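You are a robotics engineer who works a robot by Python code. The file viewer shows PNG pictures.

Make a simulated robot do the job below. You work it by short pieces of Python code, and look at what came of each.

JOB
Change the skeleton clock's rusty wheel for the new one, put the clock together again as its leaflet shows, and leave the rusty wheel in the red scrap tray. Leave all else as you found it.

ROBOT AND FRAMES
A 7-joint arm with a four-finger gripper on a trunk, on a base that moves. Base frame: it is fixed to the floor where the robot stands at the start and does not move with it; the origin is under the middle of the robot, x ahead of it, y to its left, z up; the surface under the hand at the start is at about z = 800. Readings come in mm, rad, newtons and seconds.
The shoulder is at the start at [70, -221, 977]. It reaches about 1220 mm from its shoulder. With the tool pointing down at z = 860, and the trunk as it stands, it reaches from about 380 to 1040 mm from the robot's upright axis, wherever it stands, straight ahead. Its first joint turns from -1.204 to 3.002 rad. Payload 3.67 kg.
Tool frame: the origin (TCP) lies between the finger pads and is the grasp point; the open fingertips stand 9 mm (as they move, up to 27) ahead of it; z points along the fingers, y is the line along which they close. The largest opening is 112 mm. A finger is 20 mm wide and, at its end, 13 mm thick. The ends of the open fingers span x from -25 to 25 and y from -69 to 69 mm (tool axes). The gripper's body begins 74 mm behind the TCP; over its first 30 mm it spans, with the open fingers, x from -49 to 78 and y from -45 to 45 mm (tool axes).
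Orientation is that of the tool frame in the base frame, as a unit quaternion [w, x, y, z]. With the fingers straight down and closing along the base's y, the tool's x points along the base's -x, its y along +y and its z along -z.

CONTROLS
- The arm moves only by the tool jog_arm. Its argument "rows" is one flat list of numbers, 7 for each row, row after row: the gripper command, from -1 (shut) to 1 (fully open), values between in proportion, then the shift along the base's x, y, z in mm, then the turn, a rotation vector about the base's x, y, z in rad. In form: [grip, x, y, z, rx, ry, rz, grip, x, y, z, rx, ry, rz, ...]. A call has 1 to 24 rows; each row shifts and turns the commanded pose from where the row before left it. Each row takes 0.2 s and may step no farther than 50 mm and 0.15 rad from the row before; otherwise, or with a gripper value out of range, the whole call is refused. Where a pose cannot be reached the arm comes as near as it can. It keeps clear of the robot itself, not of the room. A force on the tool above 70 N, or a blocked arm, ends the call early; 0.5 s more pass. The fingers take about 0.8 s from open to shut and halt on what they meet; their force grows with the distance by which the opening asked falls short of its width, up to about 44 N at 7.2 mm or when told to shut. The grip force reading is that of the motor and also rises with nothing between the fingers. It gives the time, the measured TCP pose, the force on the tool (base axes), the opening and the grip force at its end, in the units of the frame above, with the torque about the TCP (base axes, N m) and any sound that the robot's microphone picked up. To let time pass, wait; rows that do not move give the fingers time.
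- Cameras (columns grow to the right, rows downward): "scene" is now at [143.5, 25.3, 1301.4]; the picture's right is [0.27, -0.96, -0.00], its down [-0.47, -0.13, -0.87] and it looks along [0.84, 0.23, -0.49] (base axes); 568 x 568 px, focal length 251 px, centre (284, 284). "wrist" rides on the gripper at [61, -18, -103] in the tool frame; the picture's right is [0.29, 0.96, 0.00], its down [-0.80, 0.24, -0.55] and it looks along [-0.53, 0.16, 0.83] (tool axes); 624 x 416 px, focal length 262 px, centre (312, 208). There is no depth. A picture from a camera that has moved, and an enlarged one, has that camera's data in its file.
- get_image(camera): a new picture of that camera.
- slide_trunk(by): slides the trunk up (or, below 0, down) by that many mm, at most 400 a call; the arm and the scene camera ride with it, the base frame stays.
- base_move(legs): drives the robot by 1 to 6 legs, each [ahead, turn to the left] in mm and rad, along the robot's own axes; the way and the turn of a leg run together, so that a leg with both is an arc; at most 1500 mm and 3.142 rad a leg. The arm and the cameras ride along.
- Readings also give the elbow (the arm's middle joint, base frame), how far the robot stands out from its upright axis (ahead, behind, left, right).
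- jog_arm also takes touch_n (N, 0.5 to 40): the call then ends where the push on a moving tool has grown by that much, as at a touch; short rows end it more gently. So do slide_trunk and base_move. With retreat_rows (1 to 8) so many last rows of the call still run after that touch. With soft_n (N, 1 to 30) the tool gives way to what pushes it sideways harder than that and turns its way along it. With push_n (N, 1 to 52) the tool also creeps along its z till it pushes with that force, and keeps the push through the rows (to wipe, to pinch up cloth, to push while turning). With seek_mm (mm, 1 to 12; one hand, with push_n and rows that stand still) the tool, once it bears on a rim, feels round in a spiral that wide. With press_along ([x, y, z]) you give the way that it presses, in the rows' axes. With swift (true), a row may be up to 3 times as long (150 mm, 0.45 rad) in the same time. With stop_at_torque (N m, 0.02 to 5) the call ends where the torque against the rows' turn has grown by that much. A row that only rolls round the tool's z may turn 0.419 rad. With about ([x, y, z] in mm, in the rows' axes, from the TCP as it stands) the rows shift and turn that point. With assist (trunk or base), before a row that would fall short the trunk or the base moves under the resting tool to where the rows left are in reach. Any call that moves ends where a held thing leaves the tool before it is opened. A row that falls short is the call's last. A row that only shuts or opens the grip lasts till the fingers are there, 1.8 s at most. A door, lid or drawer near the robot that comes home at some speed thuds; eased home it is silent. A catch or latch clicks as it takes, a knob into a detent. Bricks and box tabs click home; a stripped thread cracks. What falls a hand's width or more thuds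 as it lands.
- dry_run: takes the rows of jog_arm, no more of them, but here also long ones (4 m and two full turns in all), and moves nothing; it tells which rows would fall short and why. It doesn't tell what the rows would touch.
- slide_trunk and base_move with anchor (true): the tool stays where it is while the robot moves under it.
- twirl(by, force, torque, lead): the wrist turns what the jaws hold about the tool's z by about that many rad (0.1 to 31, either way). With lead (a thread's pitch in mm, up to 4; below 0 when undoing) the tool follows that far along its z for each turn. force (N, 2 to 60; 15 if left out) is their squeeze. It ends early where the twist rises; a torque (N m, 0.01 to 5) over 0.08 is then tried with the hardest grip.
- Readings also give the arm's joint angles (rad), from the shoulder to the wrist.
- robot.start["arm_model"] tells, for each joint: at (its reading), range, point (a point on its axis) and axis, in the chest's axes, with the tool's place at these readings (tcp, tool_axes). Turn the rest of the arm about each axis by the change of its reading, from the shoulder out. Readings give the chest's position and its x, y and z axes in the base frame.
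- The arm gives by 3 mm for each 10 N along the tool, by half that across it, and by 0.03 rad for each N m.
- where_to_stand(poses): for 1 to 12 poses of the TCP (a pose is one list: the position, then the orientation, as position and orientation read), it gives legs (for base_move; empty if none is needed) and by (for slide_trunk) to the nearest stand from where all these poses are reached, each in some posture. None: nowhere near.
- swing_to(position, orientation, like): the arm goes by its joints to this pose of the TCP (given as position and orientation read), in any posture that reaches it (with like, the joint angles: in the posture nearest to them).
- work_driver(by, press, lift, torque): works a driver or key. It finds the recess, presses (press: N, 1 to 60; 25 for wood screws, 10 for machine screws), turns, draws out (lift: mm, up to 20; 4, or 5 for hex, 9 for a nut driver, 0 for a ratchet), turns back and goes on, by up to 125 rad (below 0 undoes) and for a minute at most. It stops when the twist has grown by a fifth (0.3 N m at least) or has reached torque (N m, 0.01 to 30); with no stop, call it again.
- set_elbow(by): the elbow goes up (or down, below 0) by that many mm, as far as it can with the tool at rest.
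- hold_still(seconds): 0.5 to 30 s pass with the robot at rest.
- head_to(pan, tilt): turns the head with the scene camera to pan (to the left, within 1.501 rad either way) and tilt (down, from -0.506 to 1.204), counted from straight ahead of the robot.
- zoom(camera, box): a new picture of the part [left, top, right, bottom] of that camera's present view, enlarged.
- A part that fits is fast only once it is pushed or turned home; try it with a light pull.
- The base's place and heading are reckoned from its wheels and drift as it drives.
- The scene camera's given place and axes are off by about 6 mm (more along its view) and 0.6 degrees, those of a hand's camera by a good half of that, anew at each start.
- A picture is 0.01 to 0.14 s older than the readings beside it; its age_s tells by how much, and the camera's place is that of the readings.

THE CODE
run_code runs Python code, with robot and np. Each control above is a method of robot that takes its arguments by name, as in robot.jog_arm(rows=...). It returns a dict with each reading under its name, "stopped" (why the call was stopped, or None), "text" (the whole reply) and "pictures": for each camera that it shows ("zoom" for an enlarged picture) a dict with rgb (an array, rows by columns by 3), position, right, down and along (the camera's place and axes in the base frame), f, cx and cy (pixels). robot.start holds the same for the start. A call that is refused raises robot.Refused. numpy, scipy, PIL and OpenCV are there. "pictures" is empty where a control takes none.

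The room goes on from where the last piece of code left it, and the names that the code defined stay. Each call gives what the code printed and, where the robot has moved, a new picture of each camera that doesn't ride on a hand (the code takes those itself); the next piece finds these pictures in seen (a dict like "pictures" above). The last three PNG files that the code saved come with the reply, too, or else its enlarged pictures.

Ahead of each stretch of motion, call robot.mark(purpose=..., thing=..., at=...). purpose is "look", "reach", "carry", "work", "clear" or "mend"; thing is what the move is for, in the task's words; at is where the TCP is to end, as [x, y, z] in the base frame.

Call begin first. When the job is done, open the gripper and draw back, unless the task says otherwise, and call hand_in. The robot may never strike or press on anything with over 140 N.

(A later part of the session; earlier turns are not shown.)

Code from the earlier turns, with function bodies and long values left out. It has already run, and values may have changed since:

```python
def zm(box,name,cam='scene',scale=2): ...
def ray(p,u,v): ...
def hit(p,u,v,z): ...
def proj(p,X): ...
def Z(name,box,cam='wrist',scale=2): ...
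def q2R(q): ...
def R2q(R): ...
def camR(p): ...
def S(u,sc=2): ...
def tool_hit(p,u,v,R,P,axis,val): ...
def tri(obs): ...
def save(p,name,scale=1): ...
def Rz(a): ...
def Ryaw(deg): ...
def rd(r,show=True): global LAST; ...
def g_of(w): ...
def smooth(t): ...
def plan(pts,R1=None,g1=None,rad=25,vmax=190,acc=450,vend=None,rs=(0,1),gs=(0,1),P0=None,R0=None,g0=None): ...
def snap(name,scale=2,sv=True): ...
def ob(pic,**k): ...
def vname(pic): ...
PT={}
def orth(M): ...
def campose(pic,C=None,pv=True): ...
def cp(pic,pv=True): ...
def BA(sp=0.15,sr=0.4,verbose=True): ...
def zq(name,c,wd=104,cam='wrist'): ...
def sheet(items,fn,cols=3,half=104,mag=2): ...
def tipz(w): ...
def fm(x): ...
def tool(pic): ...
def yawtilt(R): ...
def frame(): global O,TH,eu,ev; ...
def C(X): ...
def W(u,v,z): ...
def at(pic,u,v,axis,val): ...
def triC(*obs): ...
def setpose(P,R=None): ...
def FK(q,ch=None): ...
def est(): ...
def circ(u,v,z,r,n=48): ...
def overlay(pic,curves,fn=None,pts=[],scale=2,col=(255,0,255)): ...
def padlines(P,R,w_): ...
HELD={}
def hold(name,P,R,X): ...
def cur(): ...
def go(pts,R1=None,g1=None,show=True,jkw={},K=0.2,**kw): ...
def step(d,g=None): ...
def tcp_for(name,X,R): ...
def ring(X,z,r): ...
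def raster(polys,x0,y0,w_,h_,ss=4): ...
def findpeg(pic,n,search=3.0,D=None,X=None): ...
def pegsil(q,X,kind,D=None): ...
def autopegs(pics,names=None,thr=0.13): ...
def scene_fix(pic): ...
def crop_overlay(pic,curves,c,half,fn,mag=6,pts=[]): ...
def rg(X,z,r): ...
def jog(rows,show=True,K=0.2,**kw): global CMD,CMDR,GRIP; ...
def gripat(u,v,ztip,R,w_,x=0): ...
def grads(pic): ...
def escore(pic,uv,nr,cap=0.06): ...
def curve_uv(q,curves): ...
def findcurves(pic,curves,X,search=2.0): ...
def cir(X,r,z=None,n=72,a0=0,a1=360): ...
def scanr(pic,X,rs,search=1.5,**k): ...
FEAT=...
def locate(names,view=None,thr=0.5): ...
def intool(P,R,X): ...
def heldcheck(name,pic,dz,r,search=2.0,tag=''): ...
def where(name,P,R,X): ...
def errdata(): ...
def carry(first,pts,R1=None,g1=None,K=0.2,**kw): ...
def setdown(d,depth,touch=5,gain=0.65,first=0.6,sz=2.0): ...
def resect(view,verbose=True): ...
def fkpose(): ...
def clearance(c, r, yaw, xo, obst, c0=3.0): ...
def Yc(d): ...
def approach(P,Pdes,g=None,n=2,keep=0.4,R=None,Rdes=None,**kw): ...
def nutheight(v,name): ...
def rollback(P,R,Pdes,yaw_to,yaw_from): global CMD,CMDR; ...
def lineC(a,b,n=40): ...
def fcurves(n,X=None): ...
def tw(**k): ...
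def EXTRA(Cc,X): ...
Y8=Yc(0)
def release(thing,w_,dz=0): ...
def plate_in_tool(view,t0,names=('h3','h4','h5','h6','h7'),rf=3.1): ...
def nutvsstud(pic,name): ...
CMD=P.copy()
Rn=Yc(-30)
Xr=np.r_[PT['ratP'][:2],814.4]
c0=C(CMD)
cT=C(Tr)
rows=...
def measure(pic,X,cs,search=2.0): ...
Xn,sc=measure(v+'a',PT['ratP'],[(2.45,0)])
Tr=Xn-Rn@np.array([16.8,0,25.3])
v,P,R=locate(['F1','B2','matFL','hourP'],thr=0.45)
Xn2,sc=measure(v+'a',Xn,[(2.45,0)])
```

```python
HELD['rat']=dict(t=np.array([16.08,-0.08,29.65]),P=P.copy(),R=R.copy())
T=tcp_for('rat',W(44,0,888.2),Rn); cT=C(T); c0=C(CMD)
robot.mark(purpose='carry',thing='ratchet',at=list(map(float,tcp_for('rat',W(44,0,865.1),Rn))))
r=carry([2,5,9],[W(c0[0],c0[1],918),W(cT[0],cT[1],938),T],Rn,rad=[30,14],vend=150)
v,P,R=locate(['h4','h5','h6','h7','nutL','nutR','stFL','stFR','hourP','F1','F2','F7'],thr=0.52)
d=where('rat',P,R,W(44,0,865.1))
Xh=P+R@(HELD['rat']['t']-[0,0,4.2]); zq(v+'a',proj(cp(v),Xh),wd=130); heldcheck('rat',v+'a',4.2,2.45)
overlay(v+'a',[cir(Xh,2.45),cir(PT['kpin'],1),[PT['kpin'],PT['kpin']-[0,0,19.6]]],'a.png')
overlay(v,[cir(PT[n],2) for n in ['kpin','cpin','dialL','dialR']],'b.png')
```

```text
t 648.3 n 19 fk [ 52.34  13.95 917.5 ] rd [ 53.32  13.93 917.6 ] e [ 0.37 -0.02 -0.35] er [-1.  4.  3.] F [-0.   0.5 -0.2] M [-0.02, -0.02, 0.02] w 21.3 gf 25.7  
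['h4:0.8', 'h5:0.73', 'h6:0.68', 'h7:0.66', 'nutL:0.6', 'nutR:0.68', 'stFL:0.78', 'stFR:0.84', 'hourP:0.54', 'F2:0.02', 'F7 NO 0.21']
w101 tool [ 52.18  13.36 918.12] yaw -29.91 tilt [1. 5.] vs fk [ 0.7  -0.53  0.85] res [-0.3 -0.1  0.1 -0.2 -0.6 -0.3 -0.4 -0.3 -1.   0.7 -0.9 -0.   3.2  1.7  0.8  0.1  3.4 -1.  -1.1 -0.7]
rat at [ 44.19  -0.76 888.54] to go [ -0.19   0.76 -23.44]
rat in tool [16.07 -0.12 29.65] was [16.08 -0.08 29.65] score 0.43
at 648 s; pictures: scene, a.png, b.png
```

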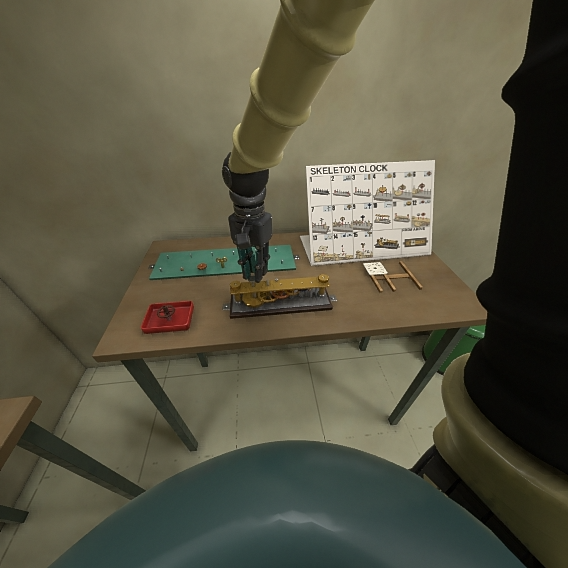

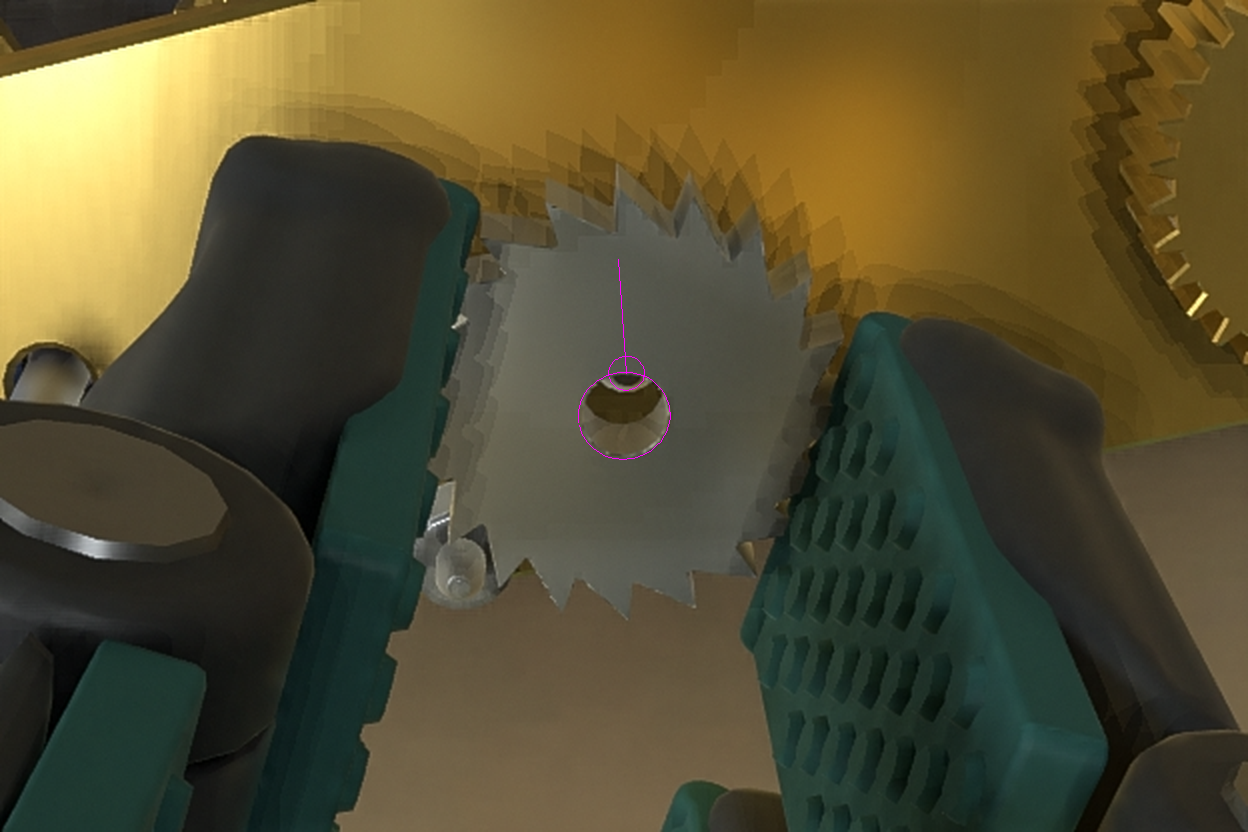

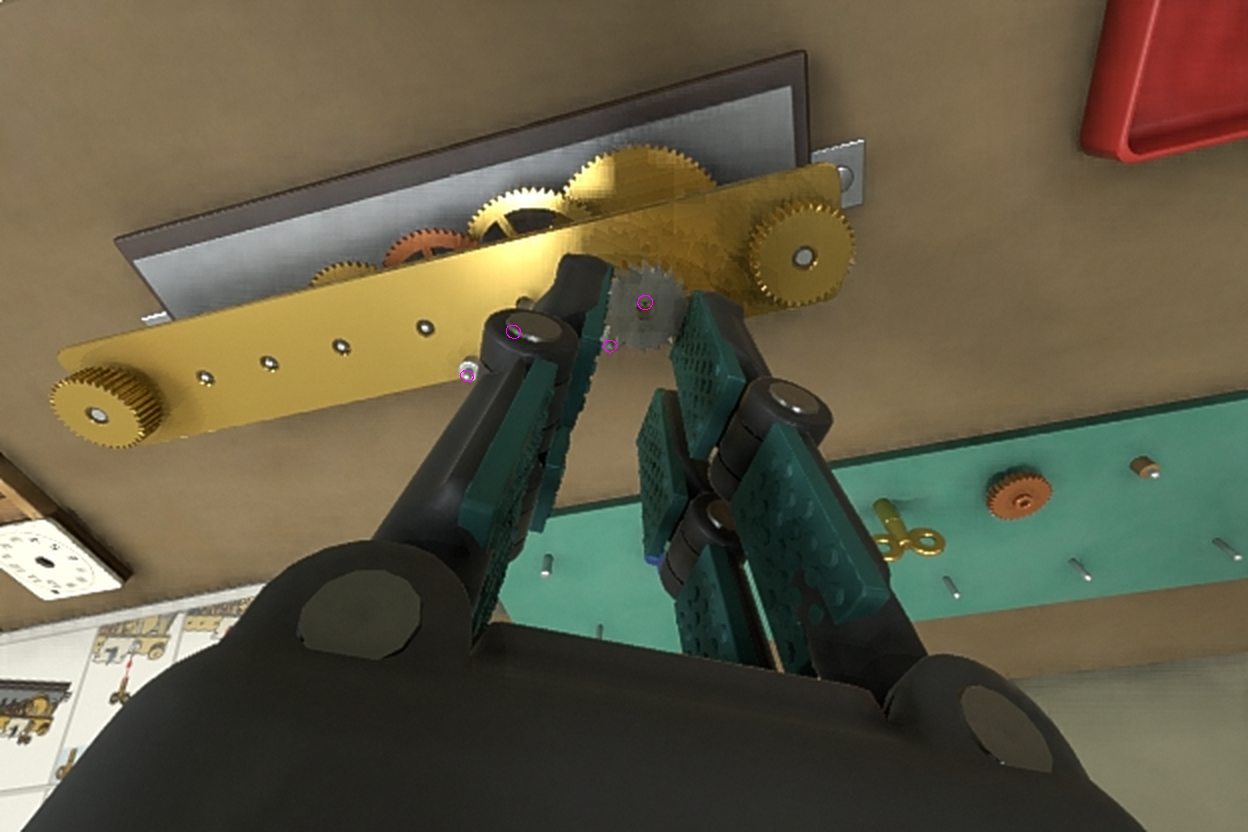

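```python
rows=[step((-0.2,0.6,-0.8)),step((0,0,-1.6)),step((0,0,-2)),step((0,0,-2))]+[step((0,0,-3.4))]*4+[step((0,0,-2.2)),step((0,0,-1.5)),step((0,0,-1.2))]
r=jog(rows,K=0,touch_n=6)
v,P,R=locate(['h4','h5','h6','h7','nutL','nutR','stFL','stFR','hourP'],thr=0.52)
d=where('rat',P,R,W(44,0,865.1))
Xh=P+R@(HELD['rat']['t']-[0,0,4.2]); zq(v+'a',proj(cp(v),Xh),wd=130); heldcheck('rat',v+'a',4.2,2.45)
overlay(v+'a',[cir(Xh,2.45),cir(PT['kpin'],1)],'a.png')
```

```text
t 651.2 n 11 fk [ 51.47  14.38 894.5 ] rd [ 52.66  14.23 894.5 ] e [-0.37 -0.18  0.  ] er [0. 0. 3.] F [-0.6 -0.6  0.7] M [0.03, 0.01, -0.01] w 21.3 gf 25.3 stopped in row 11 (touch) 
['h4:0.71', 'h5:0.67', 'h6:0.65', 'h7:0.6', 'nutL:0.59', 'nutR:0.63', 'stFL:0.77', 'stFR:0.83', 'hourP:0.57']
w102 tool [ 51.77  13.75 895.16] yaw -29.89 tilt [1. 1.] vs fk [ 1.36 -0.7   0.79] res [-0.1 -0.2  0.1  0.  -0.2 -0.  -0.3 -0.3 -0.7  0.9 -0.9  0.   0.4  2.7  0.5 -0.8  1.4 -2.2]
rat at [ 43.79  -0.26 865.54] to go [ 0.21  0.26 -0.44]
rat in tool [15.98 -0.01 29.65] was [16.08 -0.08 29.65] score 0.39
at 651 s; pictures: scene, a.png
```

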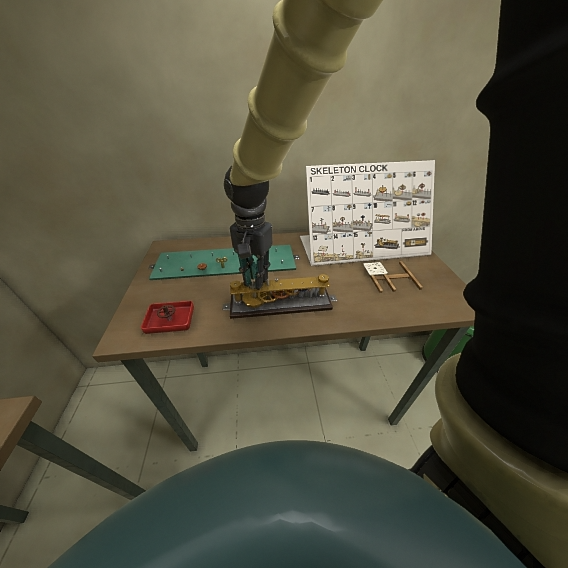

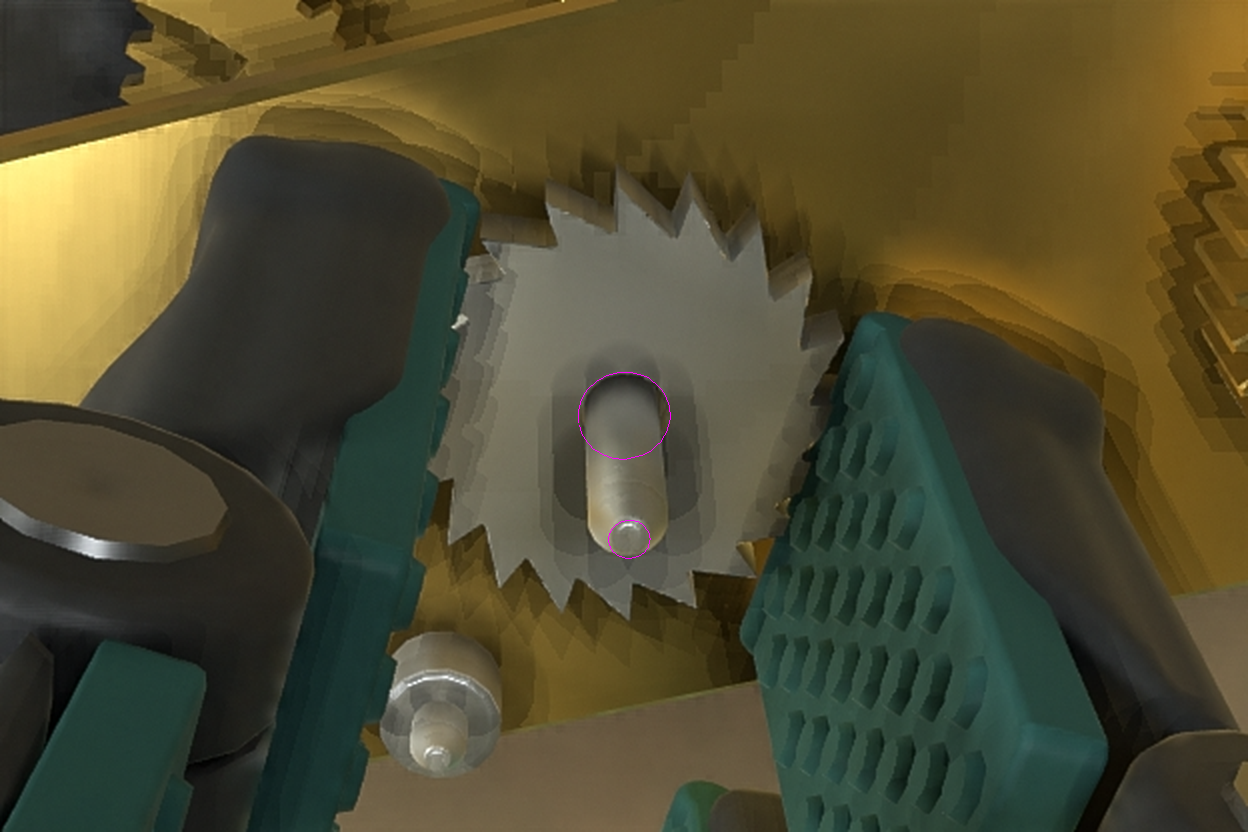

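```python
r=release('ratchet',29,dz=0.5)
v,P,R=locate(['h4','h5','h6','h7','nutL','nutR','stFL'],thr=0.52)
zq(v+'a',proj(cp(v),PT['rat']),wd=130); overlay(v+'a',[cir(PT['rat'],2.45),cir(PT['rat'],12)],'b.png')
Th=PT['hourP']-Rn@np.array([16.3,0,21.6]); c0=C(CMD); cT=C(Th); print(cT)
rows=[step((0,0,4)),step((0,0,10))]+plan([W(c0[0],c0[1],934),W(cT[0],cT[1],915),Th+[0,0,10]],Rn,g_of(35),rad=[14,32],P0=CMD+[0,0,14],gs=(0.2,0.6),vend=200)
robot.mark(purpose='reach',thing='hour wheel',at=list(map(float,Th)))
r=jog(rows)
v,P,R=locate(['F1','F2','B2','B3','B4','matFL','hourP'],thr=0.45)
zq(v+'a',proj(cp(v),PT['hourP']),wd=150)
Xn,sc=measure(v+'a',PT['hourP'],FEAT['hourP']); print(sc,C(Xn),intool(P,R,Xn))
overlay(v+'a',[cir(Xn,2.3),cir(Xn,15,Xn[2]-3.9)]+padlines(P,R,35),'a.png')
```

```text
t 651.8 n 1 fk [ 50.21  14.24 894.28] rd [ 50.59  13.94 893.5 ] e [-1.63 -0.32 -0.72] er [-3.  1.  3.] F [ 0.2 -0.3 -0.8] M [0.01, -0.01, 0.0] w 28.8 gf 0.0  
['h4:0.71', 'h5:0.67', 'h6:0.65', 'h7:0.58', 'nutL:0.56', 'nutR:0.66', 'stFL:0.77']
w103 tool [ 50.51  13.94 895.93] yaw -29.96 tilt [0. 2.] vs fk [ 0.55 -0.51  1.  ] res [-0.6 -0.2 -0.1 -0.1 -0.3  0.   0.2 -0.1 -1.2 -0.3  0.   0.1  2.9  0.6]
[-108.56  183.88  843.33]
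t 655.5 n 17 fk [-110.15  183.14  851.3 ] rd [-109.59  182.42  851.6 ] e [-1.59 -0.74 -2.03] er [-4. -1.  2.] F [ 1.3  0.  -0.3] M [0.01, -0.01, 0.01] w 34.6 gf 0.0  
['F1:0.03', 'F2:0.01', 'B2 NO 0.91', 'B3 NO 0.23', 'B4 NO None', 'hourP:0.53']
w104 tool [-110.16  182.91  851.49] yaw -29.97 tilt [-2. -1.] vs fk [ 0.42 -0.87  0.62] res [ 0.5  0.5 -0.4  0.7 -0.2 -1.5]
0.5649755578400854 [-116.71  169.92  821.73] [14.58 -0.78 29.73]
at 656 s; pictures: scene, b.png, a.png
```

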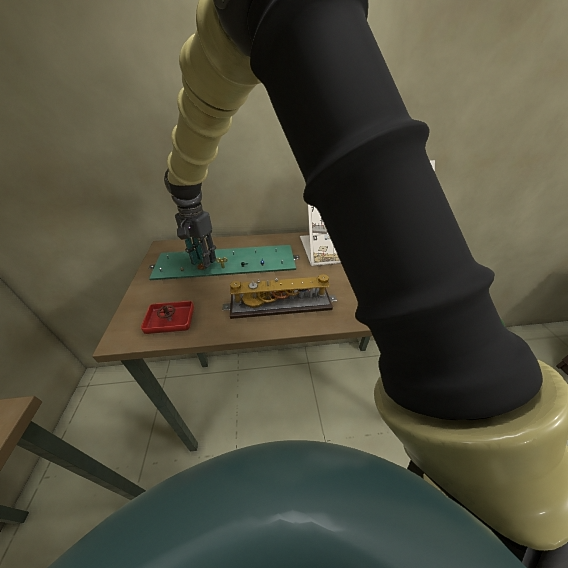

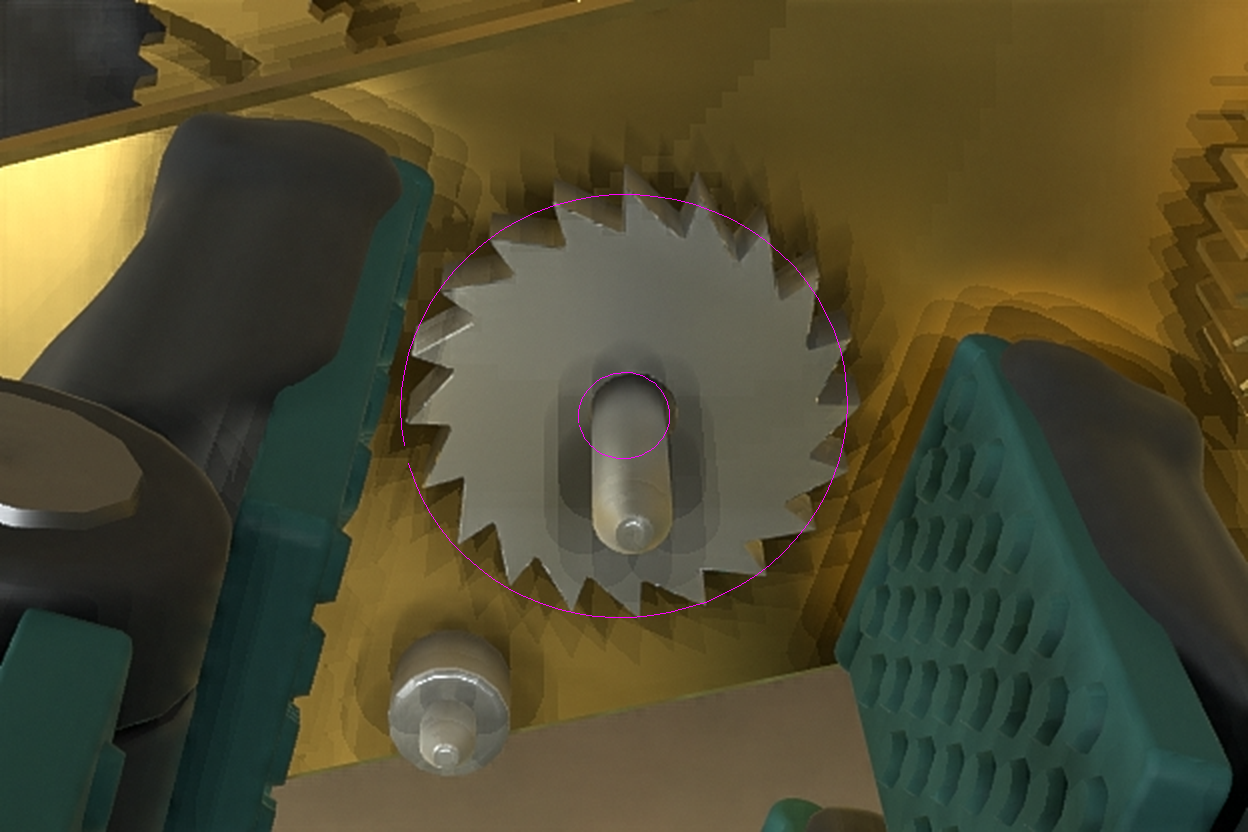

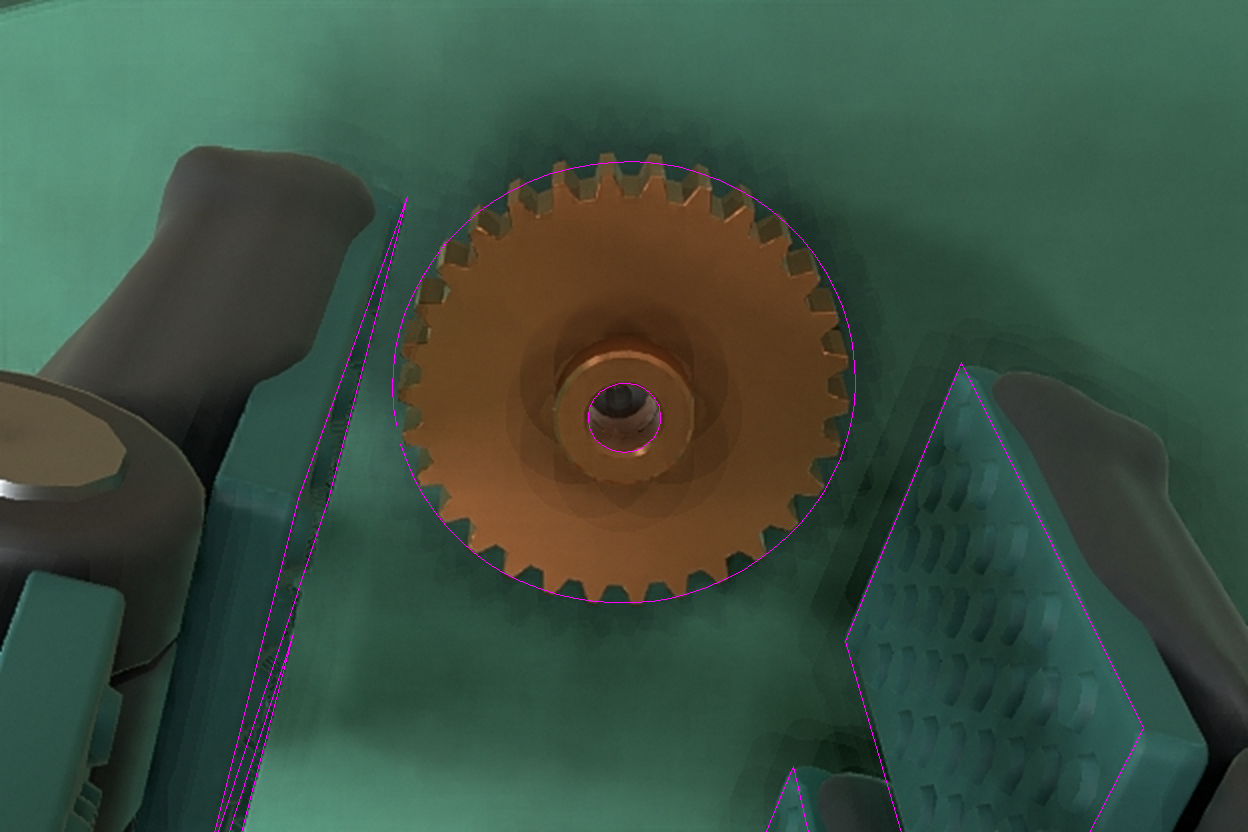

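```python
Th=Xn-Rn@np.array([16.4,0,21.6])
r=approach(P,Th,g_of(35),n=3,keep=0.5)
v,P,R=locate(['F1','F2','matFL','hourP'],thr=0.45)
zq(v+'a',proj(cp(v),PT['hourP']),wd=150)
Xn2,sc=measure(v+'a',PT['hourP'],FEAT['hourP']); print(sc,C(Xn2),intool(P,R,Xn2))
overlay(v+'a',[cir(Xn2,2.3),cir(Xn2,14.6,Xn2[2]-3.9)]+padlines(P,R,35),'a.png')
```

```text
t 656.6 n 3 fk [-108.76  184.92  843.19] rd [-108.37  184.46  843.6 ] e [-0.89  0.38 -0.86] er [-2. -2.  1.] F [-0.5  0.3  0. ] M [-0.03, -0.03, -0.02] w 34.6 gf 0.1  
['F1:0.03', 'F2:0.01', 'hourP:0.54']
w105 tool [-108.72  184.52  843.25] yaw -29.97 tilt [-1. -2.] vs fk [ 0.3  -0.78  0.61] res [ 0.3  0.4 -0.6  0.6  0.2 -1.2]
0.5635171209993403 [-116.66  169.9   821.73] [16.68 -0.43 21.48]
at 657 s; pictures: scene, a.png
```

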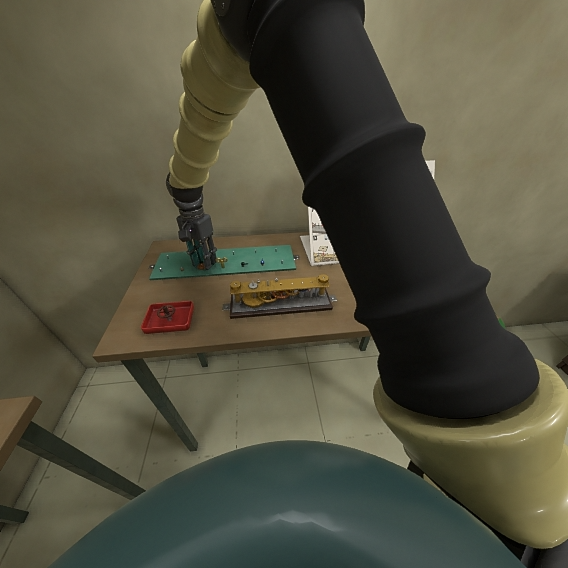

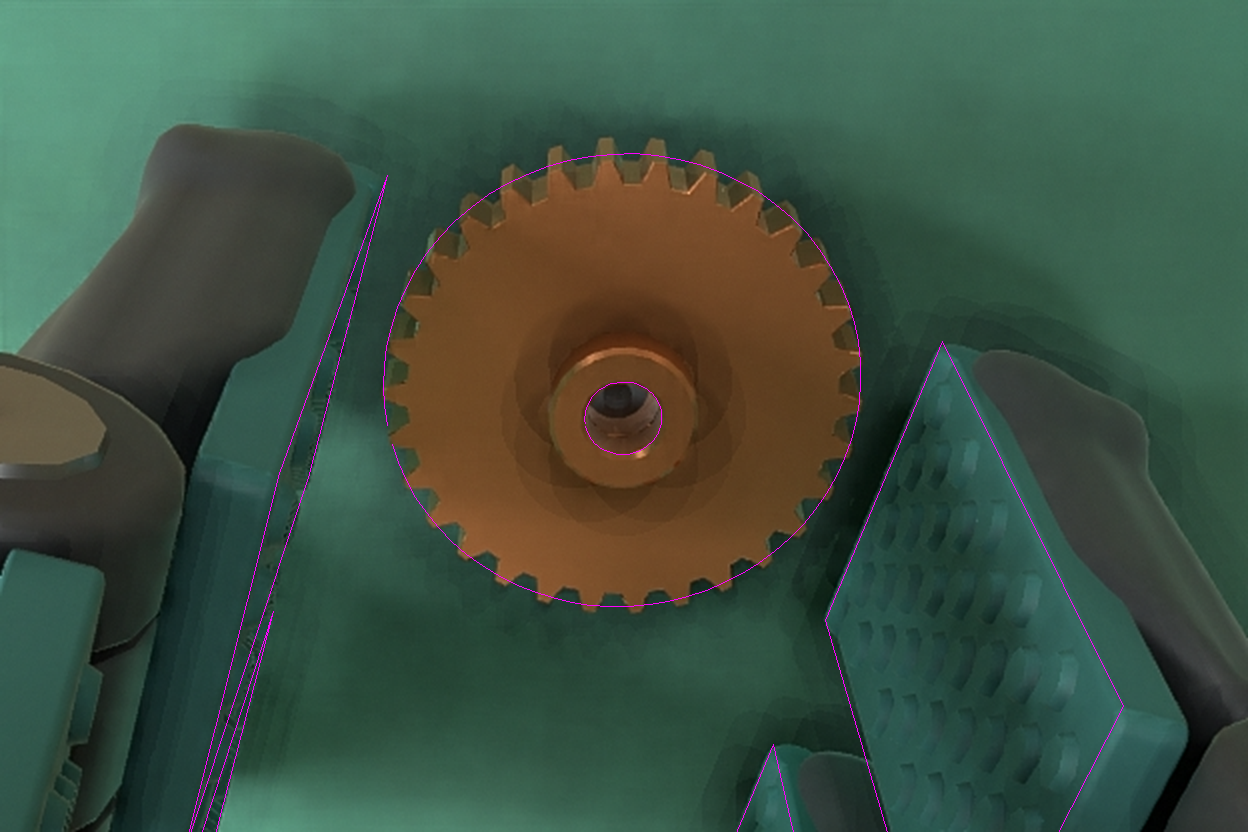

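```python
r=jog([step((0,-0.1,0),g_of(31)),step((0,0,0),g_of(22))],K=0)
v,P,R=locate(['F1','F2','matFL'],thr=0.45)
zq(v+'a',proj(cp(v),PT['hourP']),wd=130)
Xn2,sc=measure(v+'a',PT['hourP'],FEAT['hourP']); print(sc,C(Xn2),intool(P,R,Xn2))
overlay(v+'a',[cir(Xn2,2.3),cir(Xn2,14.6,Xn2[2]-3.7)]+padlines(P,R,27.6),'a.png')
```

```text
t 657.4 n 2 fk [-108.48  184.81  843.34] rd [-108.15  184.62  844.  ] e [-0.6   0.37 -0.7 ] er [-3. -0.  1.] F [ 0.2  0.8 -0.3] M [-0.03, -0.01, 0.01] w 27.7 gf 25.6  
['F1:0.04', 'F2:0.01']
w106 tool [-108.44  184.54  844.01] yaw -29.91 tilt [-2. -1.] vs fk [ 0.24 -0.37  1.45] res [ 0.3  0.1 -0.3 -0.1]
0.567877076900047 [-116.48  170.42  821.73] [16.28 -0.03 22.26]
at 657 s; pictures: scene, a.png
```

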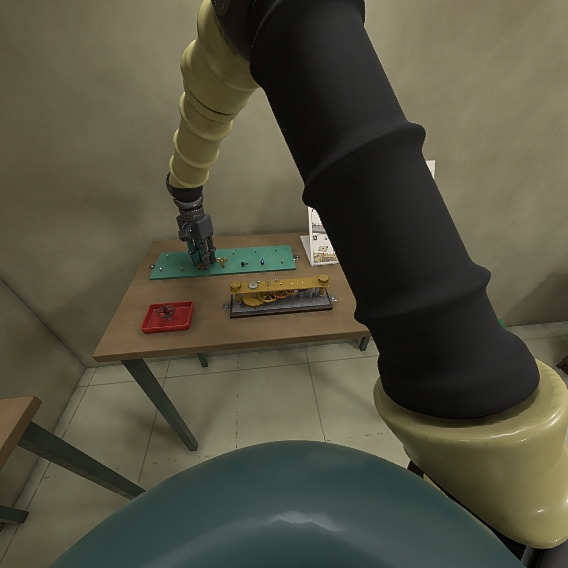

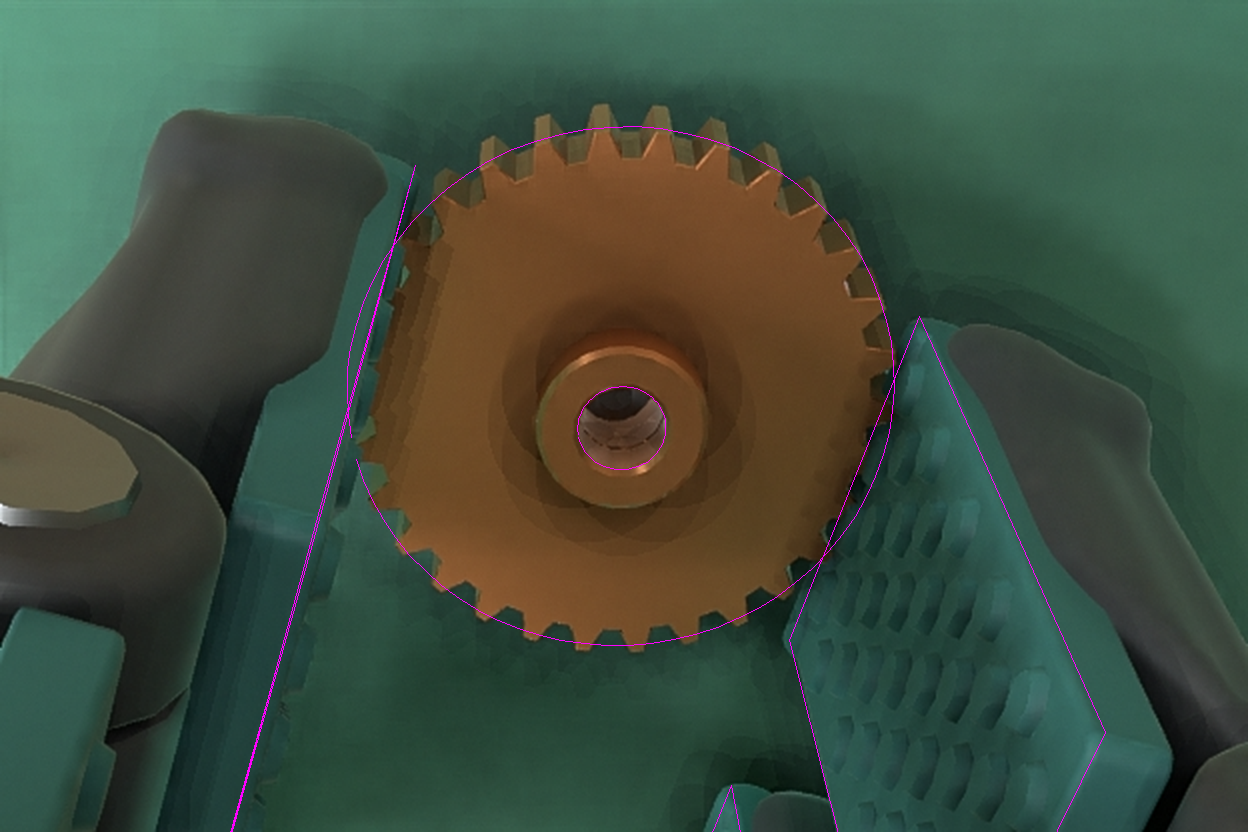

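```python
HELD['hour']=dict(t=np.array([16.45,-0.1,29.65]),P=P.copy(),R=R.copy()); Rh=Yc(-70)
T=tcp_for('hour',W(81.5,0.03,888.2),Rh); cT=C(T); c0=C(CMD)
robot.mark(purpose='carry',thing='hour wheel',at=list(map(float,tcp_for('hour',W(81.5,0.03,865.1),Rh))))
r=carry([2,5,9],[W(c0[0],c0[1],918),W(cT[0],cT[1],938),T],Rh,rad=[30,14],rs=(0.15,0.85),vend=150)
v,P,R=locate(['h5','h6','h7','nutL','nutR','stFL','stFR','stBL','blueP','F1','F2','F3','F7'],thr=0.55)
d=where('hour',P,R,W(81.5,0.03,865.1))
Xh=P+R@(HELD['hour']['t']-[0,0,7.9]); zq(v+'a',proj(cp(v),Xh),wd=150); heldcheck('hour',v+'a',7.9,2.3)
Ps=tcp_for('hour',W(81.5,0.03,865.1),Rh)
for n in ['dialL','dialR','kpin','rat']: print(n,intool(Ps,Rh,PT[n]))
overlay(v+'a',[cir(Xh,2.3),cir(PT['cpin'],1),[PT['cpin'],PT['cpin']-[0,0,19.6]]],'a.png')
overlay(v,[cir(PT[n],2) for n in ['kpin','cpin','dialL','dialR']],'b.png')
```

```text
t 661.5 n 19 fk [ 95.48   5.72 917.7 ] rd [ 95.87   5.06 918.6 ] e [-1.44 -0.03 -0.15] er [-4. -2.  0.] F [-0.1  0.7 -1.3] M [-0.01, -0.02, -0.01] w 27.7 gf 25.8  
['h5 NO 0.24', 'h6 NO 0.11', 'h7 NO 0.18', 'nutR NO 0.05', 'stFR:0.75', 'stBL NO 0.44', 'blueP:0.66', 'F7 NO 0.92']
w107 tool [ 95.99   5.09 917.23] yaw -70.07 tilt [-3. -1.] vs fk [ 0.77 -1.2   0.57] res [-0.1 -0.2 -0.3  0. ]
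hour at [ 80.65  -0.59 887.53] to go [  0.85   0.62 -22.43]
hour in tool [16.55 -0.12 29.65] was [16.45 -0.1  29.65] score 0.51 
dialL [33.17 22.59 21.67]
dialR [-10.99   6.41  21.69]
kpin [51.7  12.7  10.05]
rat [51.62 12.62 25.45]
at 662 s; pictures: scene, a.png, b.png
```

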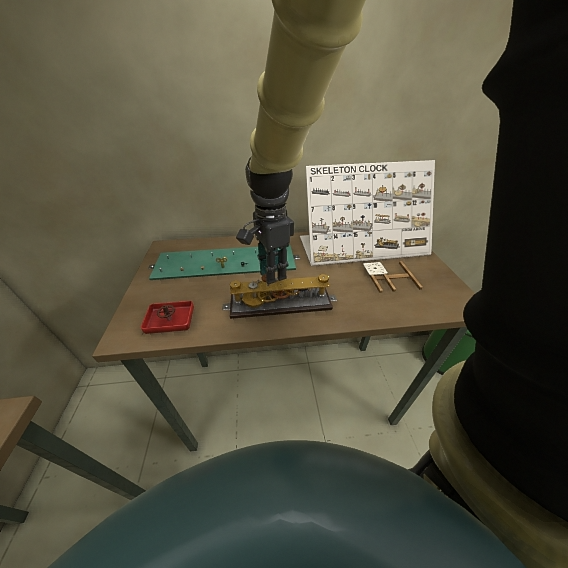

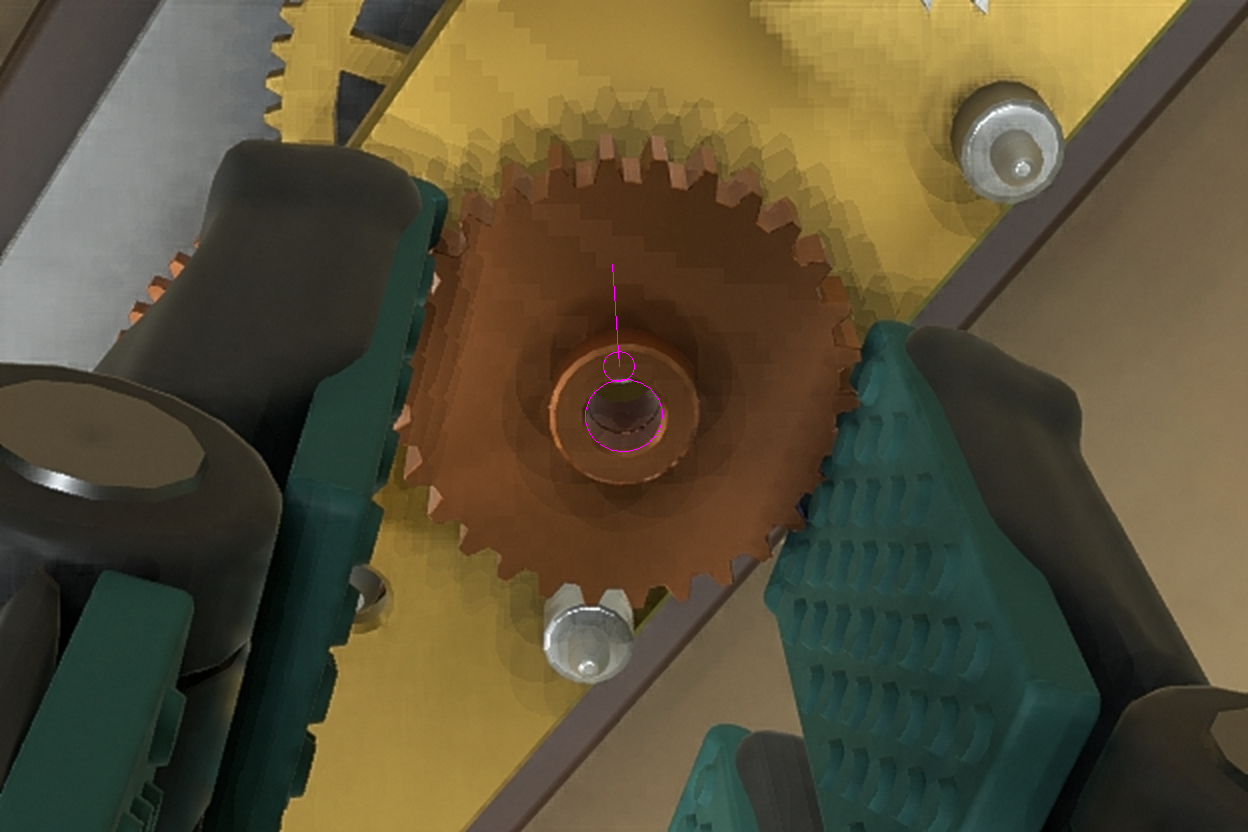

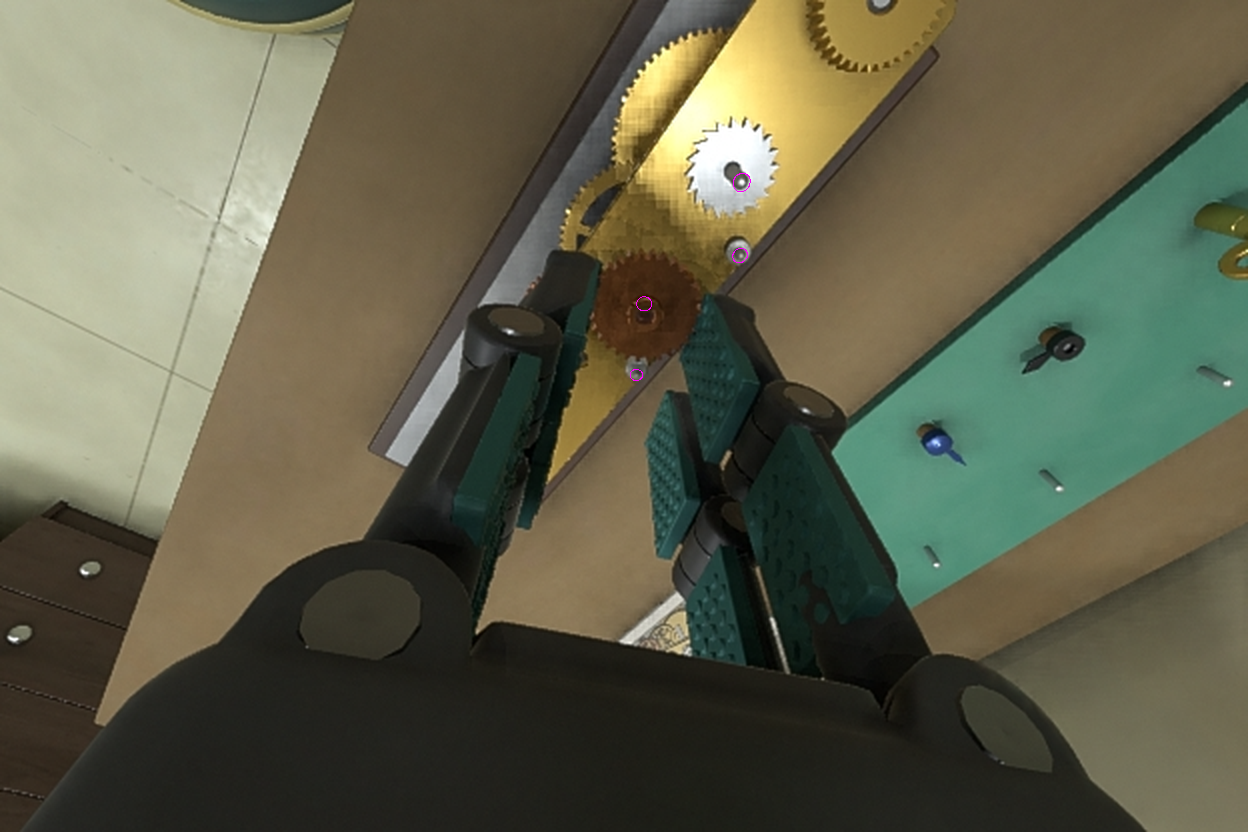

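```python
v,P,R=locate(['B4','B5','B6'],view=v)
d=where('hour',P,R,W(81.5,0.03,865.1))
rows=[step((d[0]*0.6,d[1]*0.7,-0.6)),step((0,0,-1.4)),step((0,0,-1.8)),step((0,0,-2))]+[step((0,0,-3.3))]*4+[step((0,0,-2.2)),step((0,0,-1.5)),step((0,0,-1.2))]
r=jog(rows,K=0,touch_n=6)
v,P,R=locate(['nutL','stFR','blueP','B4','B5','B6'],thr=0.55)
d=where('hour',P,R,W(81.5,0.03,865.1))
Xh=P+R@(HELD['hour']['t']-[0,0,7.9]); zq(v+'a',proj(cp(v),Xh),wd=150); heldcheck('hour',v+'a',7.9,4.35)
overlay(v+'a',[cir(Xh,2.3),cir(PT['cpin'],1),cir(PT['dialL'],1),cir(PT['dialR'],1)],'a.png')
```

```text
['B4:0.1', 'B5:0.12', 'B6:0.13']
w107 tool [ 95.88   5.   917.23] yaw -69.99 tilt [-3. -1.] vs fk [ 0.67 -1.3   0.57] res [-0.2 -0.5 -1.1  2.4  0.1 -0.5 -0.5 -0.3  1.6 -0.7]
hour at [ 80.55  -0.72 887.53] to go [  0.95   0.75 -22.43]
t 664.0 n 11 fk [ 96.66   5.89 894.4 ] rd [ 96.89   5.11 894.8 ] e [-0.54 -0.38  0.48] er [-2. -2. -0.] F [ 0.2  0.1 -1. ] M [-0.01, 0.01, -0.01] w 27.7 gf 25.6  
['stFR:0.76', 'blueP:0.67', 'B5:0.13', 'B6:0.13']
w108 tool [ 96.82   5.45 894.57] yaw -69.98 tilt [-2. -3.] vs fk [ 0.27 -1.14  0.71] res [-0.2 -0.3 -1.   2.4 -0.4 -0.8  2.  -0.5]
hour at [ 81.48  -0.2  864.86] to go [0.02 0.23 0.24]
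hour in tool [16.68 -0.   29.65] was [16.45 -0.1  29.65] score 0.55
at 664 s; pictures: scene, a.png
```

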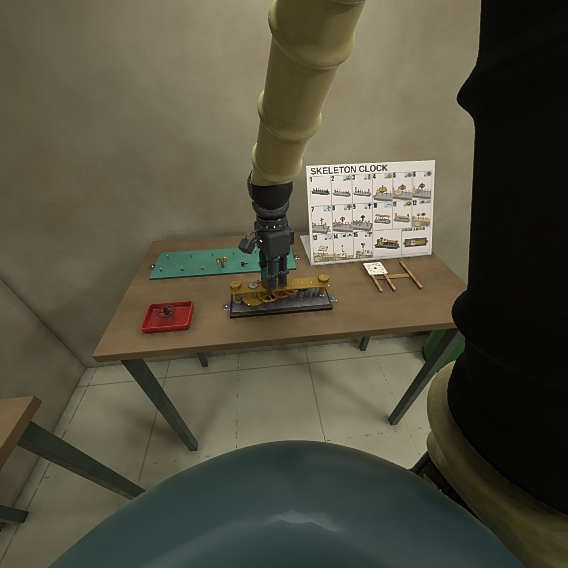

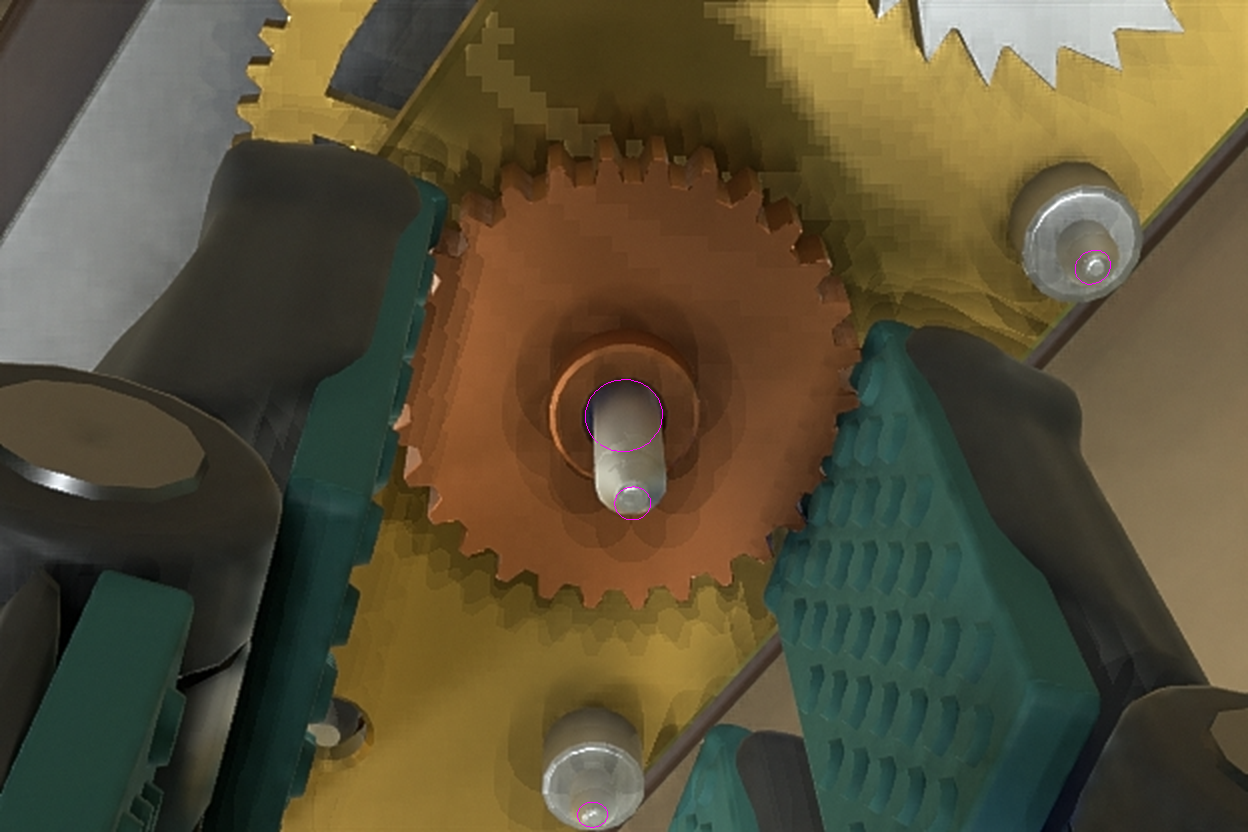

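```python
r=release('hour wheel',34.5,dz=0.3)
v,P,R=locate(['stFR','blueP','B5','B6'],thr=0.55)
zq(v+'a',proj(cp(v),PT['pipe']),wd=150); overlay(v+'a',[cir(PT['pipe'],4.35,PT['pipe'][2]-0.3),cir(PT['hw'],14.6),cir(PT['cpin'],1)],'b.png')
Td=W(422.67,103.74,832.27); c0=C(CMD); cT=C(Td)
rows=[step((0,0,4)),step((0,0,10))]+plan([W(c0[0],c0[1],934),W(cT[0],cT[1],915),Td+[0,0,12]],Y8,g_of(70),rad=[14,32],P0=CMD+[0,0,14],rs=(0.06,0.8),gs=(0.15,0.7),vend=220)
print(len(rows),robot.dry_run(rows=[float(x) for r_ in rows[:24] for x in r_])['text'][:400])
robot.mark(purpose='reach',thing='dial',at=list(map(float,Td)))
r=jog(rows); print(r['joint angles'],r['elbow'])
PT['ringP']=W(422.8,103.7,812.1); FEAT['ringP']=FEAT['ring']
v,P,R=locate(['ringP'],thr=0.3)
print(intool(P,R,PT['ringP']))
overlay(v,[cir(PT['ringP'],25.3),cir(PT['ringP'],4.7)]+padlines(P,R,70),'a.png')
```

```text
t 664.8 n 1 fk [ 95.13   5.67 894.24] rd [ 94.73   5.54 895.1 ] e [-2.07 -0.6   0.02] er [-3.  1.  2.] F [-0.6  1.1 -0.7] M [0.02, -0.03, -0.01] w 34.1 gf 0.0  
['stFR:0.57', 'blueP:0.66', 'B5:0.14', 'B6:0.14']
w109 tool [ 95.85   5.7  894.47] yaw -70.0 tilt [-3. -2.] vs fk [ 0.19 -0.02  1.23] res [-0.4 -0.7 -1.6  2.8 -0.1 -0.5  2.  -0.2]
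21 every row is in reach
t 669.4 n 21 fk [421.69 104.65 842.23] rd [422.42 104.4  841.7 ] e [-0.98  0.91 -2.04] er [-1.  2.  2.] F [ 0.2 -0.7  0.7] M [0.03, 0.01, 0.01] w 69.4 gf 0.1  
[2.841, 0.595, -0.248, 1.969, -0.668, -0.808, 0.302] [479.5, -373.3, 1378.2]
['ringP:0.81']
w110 tool [422.18 103.6  842.48] yaw 0.12 tilt [-1.  2.] vs fk [ 1.1  -1.23 -0.14] res [-0.3 -0.3]
[-0.16 -0.61 30.38]
at 669 s; pictures: scene, b.png, a.png
```

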